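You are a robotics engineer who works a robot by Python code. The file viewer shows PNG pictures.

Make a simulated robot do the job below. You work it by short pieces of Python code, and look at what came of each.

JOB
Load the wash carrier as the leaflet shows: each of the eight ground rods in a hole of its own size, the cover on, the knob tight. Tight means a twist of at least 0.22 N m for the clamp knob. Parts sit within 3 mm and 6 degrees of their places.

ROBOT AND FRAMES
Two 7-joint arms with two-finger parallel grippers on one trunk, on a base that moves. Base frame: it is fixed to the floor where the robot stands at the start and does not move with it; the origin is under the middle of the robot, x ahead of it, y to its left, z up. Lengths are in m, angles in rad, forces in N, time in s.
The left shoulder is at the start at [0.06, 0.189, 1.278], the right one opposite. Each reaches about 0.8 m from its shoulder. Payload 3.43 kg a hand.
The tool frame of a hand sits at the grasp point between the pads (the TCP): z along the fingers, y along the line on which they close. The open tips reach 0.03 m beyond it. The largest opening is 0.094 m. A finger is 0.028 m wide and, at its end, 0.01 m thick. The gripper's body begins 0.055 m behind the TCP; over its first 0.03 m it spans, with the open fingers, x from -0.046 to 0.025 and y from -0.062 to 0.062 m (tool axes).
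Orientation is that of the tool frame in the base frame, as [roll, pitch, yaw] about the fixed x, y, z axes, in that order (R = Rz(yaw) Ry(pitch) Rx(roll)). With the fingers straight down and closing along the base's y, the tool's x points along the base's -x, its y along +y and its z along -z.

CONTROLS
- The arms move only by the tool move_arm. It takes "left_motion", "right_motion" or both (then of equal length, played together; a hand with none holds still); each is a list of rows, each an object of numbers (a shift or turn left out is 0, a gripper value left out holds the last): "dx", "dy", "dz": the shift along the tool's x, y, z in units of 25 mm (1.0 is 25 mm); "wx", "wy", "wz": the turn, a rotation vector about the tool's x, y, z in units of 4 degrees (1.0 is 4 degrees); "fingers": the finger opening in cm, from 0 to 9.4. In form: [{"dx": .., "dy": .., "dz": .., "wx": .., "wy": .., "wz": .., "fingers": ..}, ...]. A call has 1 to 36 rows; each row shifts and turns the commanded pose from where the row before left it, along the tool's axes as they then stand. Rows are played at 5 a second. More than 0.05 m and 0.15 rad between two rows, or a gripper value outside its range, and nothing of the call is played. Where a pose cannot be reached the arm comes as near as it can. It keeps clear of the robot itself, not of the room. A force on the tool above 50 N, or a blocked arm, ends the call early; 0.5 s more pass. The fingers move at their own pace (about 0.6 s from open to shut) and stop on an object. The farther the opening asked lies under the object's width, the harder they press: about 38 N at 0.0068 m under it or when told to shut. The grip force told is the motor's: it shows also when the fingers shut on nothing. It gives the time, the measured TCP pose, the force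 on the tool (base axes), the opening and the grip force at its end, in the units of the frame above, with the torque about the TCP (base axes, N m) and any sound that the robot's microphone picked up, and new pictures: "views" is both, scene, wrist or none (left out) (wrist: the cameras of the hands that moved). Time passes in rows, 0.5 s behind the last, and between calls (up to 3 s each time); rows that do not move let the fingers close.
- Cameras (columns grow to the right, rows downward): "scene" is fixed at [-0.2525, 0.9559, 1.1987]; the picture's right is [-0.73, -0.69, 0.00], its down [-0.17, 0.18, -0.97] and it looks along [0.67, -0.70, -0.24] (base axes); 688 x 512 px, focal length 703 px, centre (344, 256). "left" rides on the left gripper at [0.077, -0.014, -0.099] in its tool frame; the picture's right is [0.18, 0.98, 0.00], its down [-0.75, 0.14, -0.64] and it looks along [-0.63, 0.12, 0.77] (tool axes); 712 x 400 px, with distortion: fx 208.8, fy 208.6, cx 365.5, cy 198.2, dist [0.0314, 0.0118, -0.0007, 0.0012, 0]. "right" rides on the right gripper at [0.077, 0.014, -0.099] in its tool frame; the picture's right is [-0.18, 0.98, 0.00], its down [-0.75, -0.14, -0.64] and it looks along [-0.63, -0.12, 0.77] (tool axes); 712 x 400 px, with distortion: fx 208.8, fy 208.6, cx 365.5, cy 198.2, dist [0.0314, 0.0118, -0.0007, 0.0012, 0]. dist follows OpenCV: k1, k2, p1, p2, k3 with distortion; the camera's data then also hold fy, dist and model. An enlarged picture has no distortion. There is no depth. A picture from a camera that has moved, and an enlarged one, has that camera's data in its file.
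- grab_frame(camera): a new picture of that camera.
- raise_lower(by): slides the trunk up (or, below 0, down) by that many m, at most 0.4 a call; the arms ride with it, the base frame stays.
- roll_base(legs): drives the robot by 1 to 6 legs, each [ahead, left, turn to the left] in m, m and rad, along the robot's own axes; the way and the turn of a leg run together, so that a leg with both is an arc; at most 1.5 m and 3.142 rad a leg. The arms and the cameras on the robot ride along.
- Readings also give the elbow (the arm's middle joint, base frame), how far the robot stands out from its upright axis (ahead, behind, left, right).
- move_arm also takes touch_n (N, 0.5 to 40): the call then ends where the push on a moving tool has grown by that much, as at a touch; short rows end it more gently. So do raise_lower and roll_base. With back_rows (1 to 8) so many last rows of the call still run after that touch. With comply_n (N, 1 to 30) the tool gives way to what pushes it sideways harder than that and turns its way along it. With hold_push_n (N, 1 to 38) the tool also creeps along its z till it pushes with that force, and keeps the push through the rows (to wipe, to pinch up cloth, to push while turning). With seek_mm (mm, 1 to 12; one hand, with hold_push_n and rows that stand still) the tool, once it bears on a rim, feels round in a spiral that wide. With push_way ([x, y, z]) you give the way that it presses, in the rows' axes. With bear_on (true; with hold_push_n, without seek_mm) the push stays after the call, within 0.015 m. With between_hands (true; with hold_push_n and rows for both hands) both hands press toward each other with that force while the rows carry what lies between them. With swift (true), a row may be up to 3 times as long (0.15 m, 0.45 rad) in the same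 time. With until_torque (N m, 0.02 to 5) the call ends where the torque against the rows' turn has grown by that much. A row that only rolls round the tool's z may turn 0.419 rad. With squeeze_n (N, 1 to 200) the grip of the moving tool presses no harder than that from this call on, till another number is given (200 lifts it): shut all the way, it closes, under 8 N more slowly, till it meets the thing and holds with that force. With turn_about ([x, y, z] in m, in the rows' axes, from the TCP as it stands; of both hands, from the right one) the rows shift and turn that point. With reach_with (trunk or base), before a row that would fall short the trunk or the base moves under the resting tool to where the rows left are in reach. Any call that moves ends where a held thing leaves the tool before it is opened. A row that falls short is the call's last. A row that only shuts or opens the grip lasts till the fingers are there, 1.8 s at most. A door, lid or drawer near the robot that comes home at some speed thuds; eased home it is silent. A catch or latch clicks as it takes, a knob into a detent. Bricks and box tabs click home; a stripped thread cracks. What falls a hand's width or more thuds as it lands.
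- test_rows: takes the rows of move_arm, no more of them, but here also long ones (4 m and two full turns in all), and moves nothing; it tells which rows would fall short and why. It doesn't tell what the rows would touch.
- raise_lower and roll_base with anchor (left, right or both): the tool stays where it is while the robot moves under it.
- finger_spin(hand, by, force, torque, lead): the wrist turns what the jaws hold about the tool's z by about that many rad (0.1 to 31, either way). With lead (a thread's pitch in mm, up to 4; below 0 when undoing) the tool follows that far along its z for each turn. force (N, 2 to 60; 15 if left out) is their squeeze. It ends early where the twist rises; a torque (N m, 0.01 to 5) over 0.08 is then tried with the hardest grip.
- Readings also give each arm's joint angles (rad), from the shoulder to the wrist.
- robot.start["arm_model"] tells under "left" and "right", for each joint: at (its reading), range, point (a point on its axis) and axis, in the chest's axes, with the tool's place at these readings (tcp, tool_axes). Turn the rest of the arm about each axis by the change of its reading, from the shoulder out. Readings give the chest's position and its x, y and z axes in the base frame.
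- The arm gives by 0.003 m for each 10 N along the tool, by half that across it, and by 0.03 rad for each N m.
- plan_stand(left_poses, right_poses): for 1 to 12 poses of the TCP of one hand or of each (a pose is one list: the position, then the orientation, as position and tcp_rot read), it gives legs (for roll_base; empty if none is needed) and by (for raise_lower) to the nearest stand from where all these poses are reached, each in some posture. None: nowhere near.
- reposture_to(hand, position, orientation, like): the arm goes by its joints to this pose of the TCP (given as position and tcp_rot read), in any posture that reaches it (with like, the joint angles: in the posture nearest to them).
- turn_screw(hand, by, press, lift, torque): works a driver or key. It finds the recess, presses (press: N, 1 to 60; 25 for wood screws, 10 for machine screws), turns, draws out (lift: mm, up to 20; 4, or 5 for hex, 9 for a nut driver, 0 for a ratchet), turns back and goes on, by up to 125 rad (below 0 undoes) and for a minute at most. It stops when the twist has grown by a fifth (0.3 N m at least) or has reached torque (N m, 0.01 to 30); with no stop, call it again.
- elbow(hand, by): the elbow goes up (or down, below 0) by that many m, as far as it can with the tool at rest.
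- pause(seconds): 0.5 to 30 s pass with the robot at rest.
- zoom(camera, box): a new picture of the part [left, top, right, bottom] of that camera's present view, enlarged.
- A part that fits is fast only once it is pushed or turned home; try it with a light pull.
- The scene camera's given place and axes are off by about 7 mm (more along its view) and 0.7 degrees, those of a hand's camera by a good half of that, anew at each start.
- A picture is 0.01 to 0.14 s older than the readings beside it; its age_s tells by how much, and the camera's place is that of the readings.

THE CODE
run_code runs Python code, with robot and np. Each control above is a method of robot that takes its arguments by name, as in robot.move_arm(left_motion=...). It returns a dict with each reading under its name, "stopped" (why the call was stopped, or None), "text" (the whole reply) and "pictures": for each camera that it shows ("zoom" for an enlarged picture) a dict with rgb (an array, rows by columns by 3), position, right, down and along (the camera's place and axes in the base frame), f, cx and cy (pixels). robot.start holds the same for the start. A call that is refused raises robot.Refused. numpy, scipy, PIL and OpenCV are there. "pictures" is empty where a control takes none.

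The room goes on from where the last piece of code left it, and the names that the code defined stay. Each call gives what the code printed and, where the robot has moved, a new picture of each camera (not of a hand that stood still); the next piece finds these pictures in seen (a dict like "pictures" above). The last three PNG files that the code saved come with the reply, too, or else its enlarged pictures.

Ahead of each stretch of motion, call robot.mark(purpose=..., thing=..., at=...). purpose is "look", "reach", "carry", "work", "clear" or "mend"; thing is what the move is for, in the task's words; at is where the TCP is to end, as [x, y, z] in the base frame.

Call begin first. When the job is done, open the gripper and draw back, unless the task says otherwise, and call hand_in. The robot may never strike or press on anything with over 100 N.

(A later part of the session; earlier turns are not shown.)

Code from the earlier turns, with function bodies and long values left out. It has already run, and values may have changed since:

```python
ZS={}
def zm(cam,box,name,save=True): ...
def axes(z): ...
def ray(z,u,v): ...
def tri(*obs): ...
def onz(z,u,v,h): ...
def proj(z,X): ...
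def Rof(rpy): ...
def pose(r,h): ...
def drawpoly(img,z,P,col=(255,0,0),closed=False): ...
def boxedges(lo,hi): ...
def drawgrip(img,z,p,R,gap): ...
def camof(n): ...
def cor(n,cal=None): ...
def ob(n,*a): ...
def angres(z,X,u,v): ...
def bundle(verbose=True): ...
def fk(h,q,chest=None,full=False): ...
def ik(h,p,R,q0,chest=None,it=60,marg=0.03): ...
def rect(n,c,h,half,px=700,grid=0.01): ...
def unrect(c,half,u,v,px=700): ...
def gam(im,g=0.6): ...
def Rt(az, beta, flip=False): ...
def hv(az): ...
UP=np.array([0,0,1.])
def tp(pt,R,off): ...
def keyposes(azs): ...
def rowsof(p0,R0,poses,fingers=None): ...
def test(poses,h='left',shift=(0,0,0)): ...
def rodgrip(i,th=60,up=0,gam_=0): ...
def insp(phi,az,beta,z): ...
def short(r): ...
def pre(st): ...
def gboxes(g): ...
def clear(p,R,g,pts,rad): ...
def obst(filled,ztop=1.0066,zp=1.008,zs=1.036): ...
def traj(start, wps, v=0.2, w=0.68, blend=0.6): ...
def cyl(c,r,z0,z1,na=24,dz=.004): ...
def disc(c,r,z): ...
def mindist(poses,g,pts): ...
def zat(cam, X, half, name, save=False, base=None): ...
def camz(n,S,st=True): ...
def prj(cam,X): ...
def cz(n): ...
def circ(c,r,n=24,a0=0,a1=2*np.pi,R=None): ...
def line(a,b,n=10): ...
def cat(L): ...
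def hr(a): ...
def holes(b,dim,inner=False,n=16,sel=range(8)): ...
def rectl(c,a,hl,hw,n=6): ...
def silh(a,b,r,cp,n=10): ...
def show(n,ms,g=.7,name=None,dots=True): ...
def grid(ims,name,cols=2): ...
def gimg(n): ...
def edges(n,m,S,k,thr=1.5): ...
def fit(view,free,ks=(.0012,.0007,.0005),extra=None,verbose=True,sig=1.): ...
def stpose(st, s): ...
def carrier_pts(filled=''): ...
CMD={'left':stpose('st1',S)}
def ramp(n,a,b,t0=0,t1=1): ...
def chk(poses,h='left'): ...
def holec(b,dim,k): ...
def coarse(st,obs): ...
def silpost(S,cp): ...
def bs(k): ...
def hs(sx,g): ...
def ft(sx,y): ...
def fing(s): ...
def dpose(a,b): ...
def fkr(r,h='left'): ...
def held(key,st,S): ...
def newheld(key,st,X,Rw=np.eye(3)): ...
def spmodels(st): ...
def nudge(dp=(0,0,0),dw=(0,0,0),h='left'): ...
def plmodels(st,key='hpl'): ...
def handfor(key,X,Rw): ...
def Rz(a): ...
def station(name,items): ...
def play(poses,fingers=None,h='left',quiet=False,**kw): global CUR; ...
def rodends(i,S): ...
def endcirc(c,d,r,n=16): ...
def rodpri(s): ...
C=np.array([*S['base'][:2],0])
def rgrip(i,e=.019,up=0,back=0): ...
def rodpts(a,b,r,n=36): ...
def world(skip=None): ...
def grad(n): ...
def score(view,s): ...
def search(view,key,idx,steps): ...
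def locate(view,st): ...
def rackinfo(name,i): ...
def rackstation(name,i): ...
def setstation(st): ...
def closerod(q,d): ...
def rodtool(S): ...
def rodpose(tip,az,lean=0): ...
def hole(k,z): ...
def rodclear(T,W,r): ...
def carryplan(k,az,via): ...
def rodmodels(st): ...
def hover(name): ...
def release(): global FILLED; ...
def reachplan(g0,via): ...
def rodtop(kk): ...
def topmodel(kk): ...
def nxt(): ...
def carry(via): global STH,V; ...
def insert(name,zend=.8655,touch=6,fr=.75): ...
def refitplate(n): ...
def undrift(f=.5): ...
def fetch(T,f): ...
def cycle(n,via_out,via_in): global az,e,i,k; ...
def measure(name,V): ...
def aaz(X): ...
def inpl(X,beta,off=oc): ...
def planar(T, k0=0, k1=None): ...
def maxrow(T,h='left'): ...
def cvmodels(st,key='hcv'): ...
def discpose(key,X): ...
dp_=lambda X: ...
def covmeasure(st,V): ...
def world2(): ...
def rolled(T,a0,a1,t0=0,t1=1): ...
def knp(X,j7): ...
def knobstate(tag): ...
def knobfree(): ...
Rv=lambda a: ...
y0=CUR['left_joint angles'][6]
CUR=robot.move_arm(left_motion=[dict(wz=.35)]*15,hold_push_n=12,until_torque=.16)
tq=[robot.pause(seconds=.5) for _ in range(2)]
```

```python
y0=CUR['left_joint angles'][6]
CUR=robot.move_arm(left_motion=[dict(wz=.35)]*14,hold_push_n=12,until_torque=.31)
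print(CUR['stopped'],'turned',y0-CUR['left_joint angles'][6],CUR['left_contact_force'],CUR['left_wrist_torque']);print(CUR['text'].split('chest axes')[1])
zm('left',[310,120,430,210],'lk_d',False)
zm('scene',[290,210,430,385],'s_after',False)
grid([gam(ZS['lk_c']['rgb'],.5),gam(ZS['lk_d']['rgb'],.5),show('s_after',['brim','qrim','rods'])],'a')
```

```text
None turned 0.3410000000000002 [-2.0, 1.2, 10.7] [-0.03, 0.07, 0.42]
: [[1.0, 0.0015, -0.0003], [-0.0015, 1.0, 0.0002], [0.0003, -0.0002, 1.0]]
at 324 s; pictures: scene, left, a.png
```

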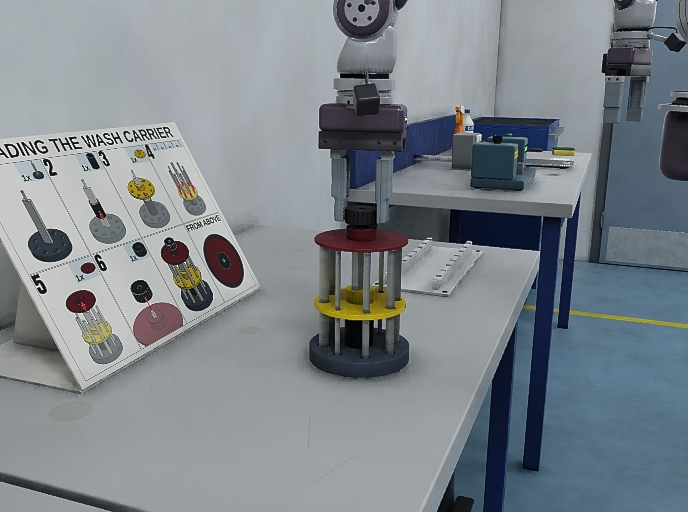

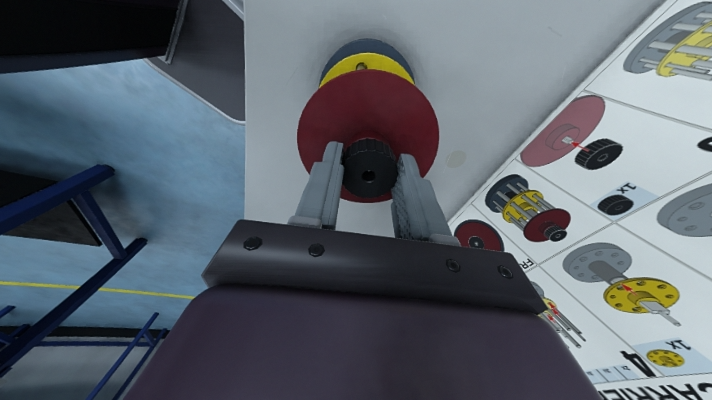

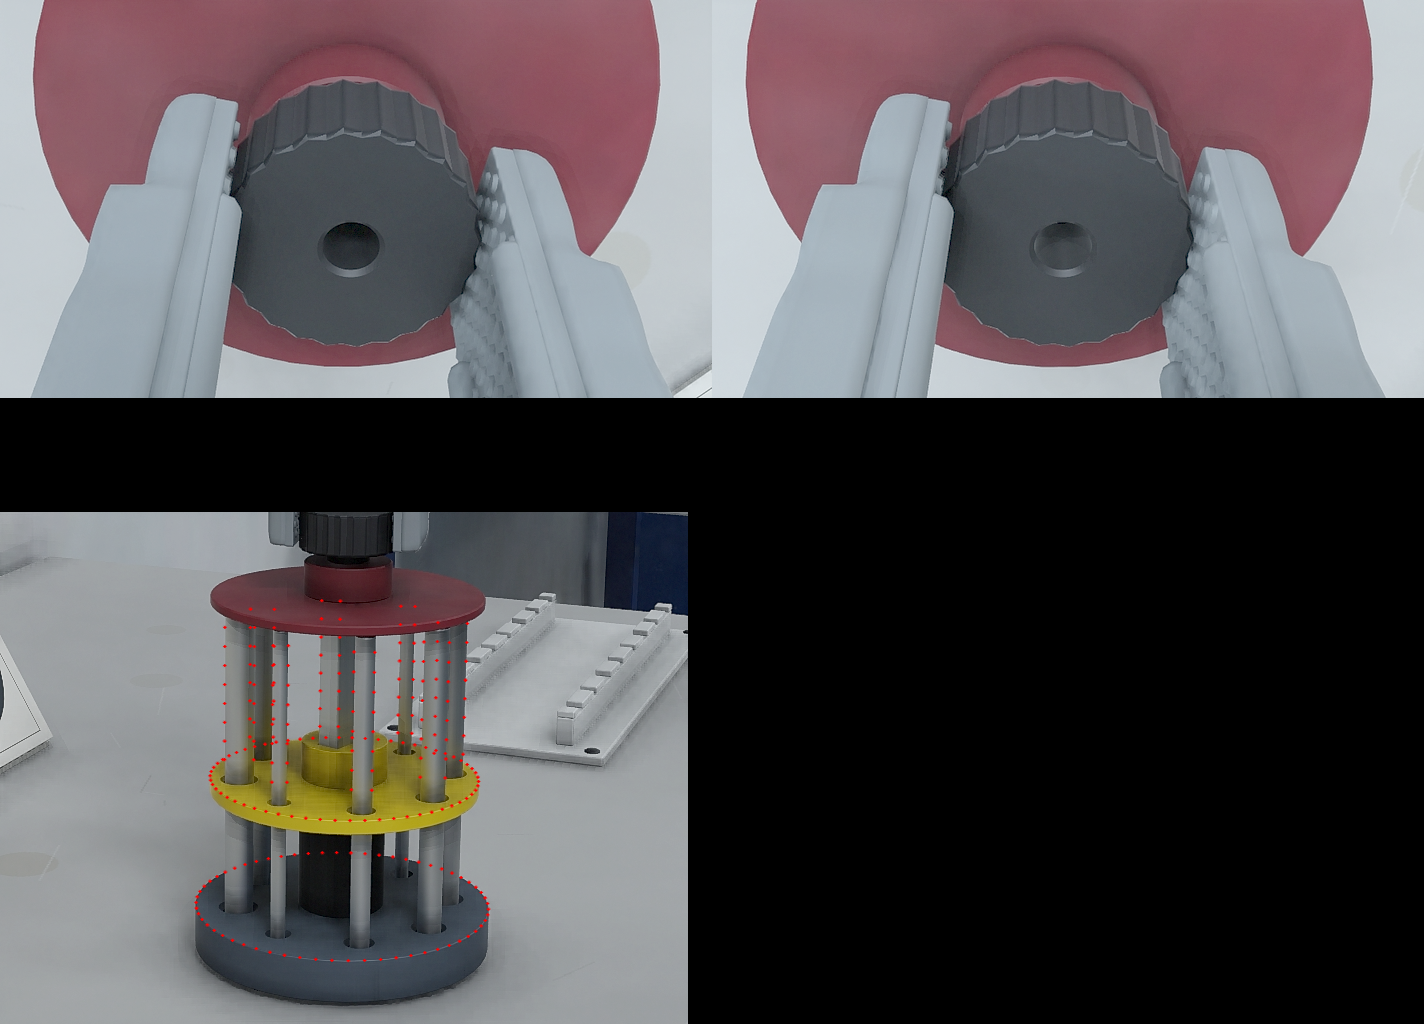

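```python
CMD['left']=pose(CUR,'left');p,R=CMD['left']
T=[(p,R)]+traj((p,R),[(p+UP*.04,R,.1),(p+UP*.115,R,.16)],blend=.4)
print(chk(T))
robot.mark(purpose='clear',thing='clamp knob',at=list(T[-1][0]))
play(T,[6.0]+ramp(len(T)-1,6.0,9.0))
zm('scene',[285,195,435,385],'s_end')
zat('scene',C+UP*1.03,58,'s_endtop',False);zat('scene',C+UP*.91,60,'s_endlow',False)
fit({'s_endtop':['ktop','crim','chub'],'s_endlow':['qrim','qholes','brim','bholes']},['knob','cov','pl2'],ks=(.0005,),extra=lambda s:np.r_[(s['knob'][:2]-C[:2])/.0003,(s['cov'][:2]-C[:2])/.0003,(s['pl2'][:2]-C[:2])/.0003])
grid([show('s_endtop',['ktop','crim']),show('s_endlow',['qrim','brim','bholes'])],'a')
```

```text
ok
t 326.5 stopped None | off [ 0.9  2.3 -4.8] [  3.8  -2.3 -14. ] | F [0.1, 0.1, 0.6] T [-0.02, -0.02, 0.01] gap 0.0896 0.1 q [0.6, 0.237, 0.394, 1.686, 0.0, 0.815, -1.618] chest z 1.278
knob [0.2974 0.3563 1.0488] +- [0.24 0.25 0.09]
cov [0.2973 0.3562 1.0126] +- [0.22 0.23 0.09]
pl2 [0.2974 0.3563 0.9354 1.6828] +- [0.21 0.22 0.11 2.68]
s_endtop/ktop:42,0.2 s_endtop/crim:58,0.5 s_endtop/chub:29,0.3 s_endlow/qrim:46,0.8 s_endlow/qholes:102,0.2 s_endlow/brim:49,0.5 s_endlow/bholes:88,0.3
at 327 s; pictures: scene, left, s_end.png, a.png
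```

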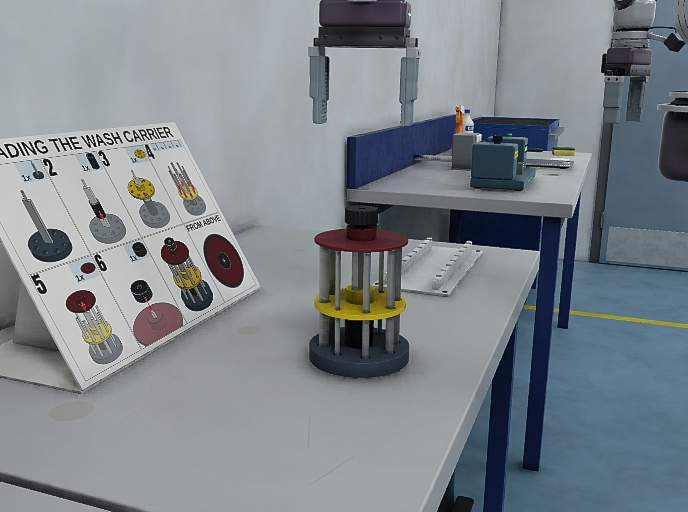

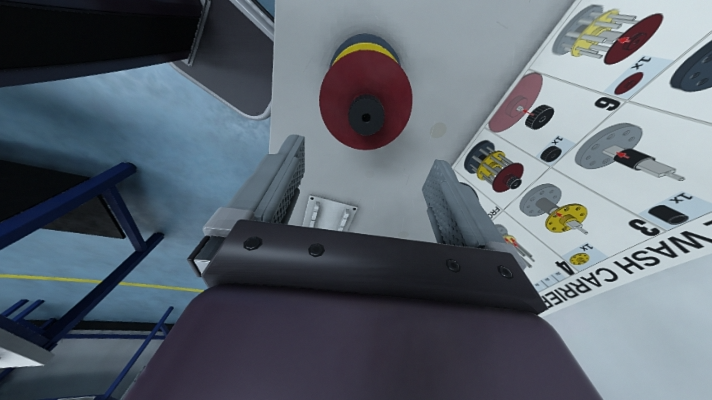

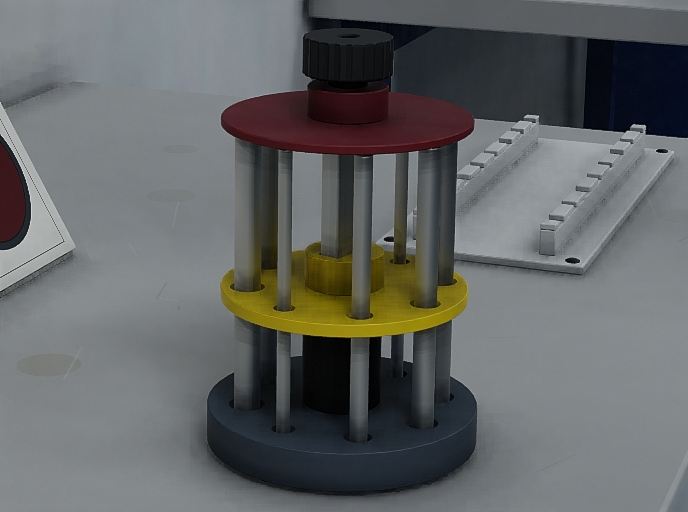

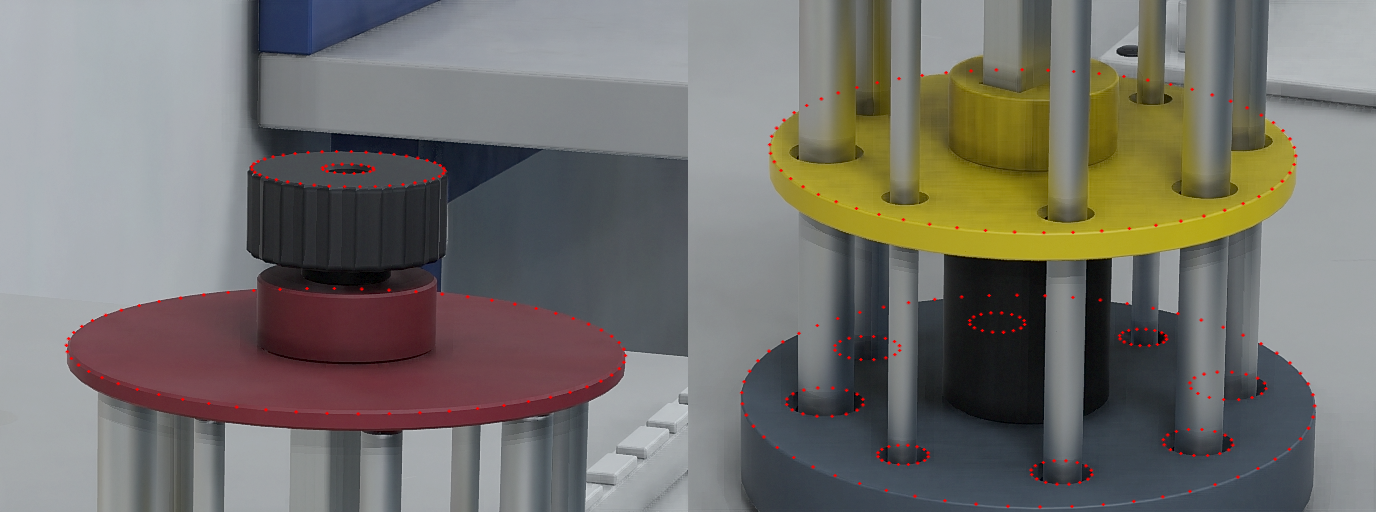

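Request:
hand_in()

```text
Handed in.
```

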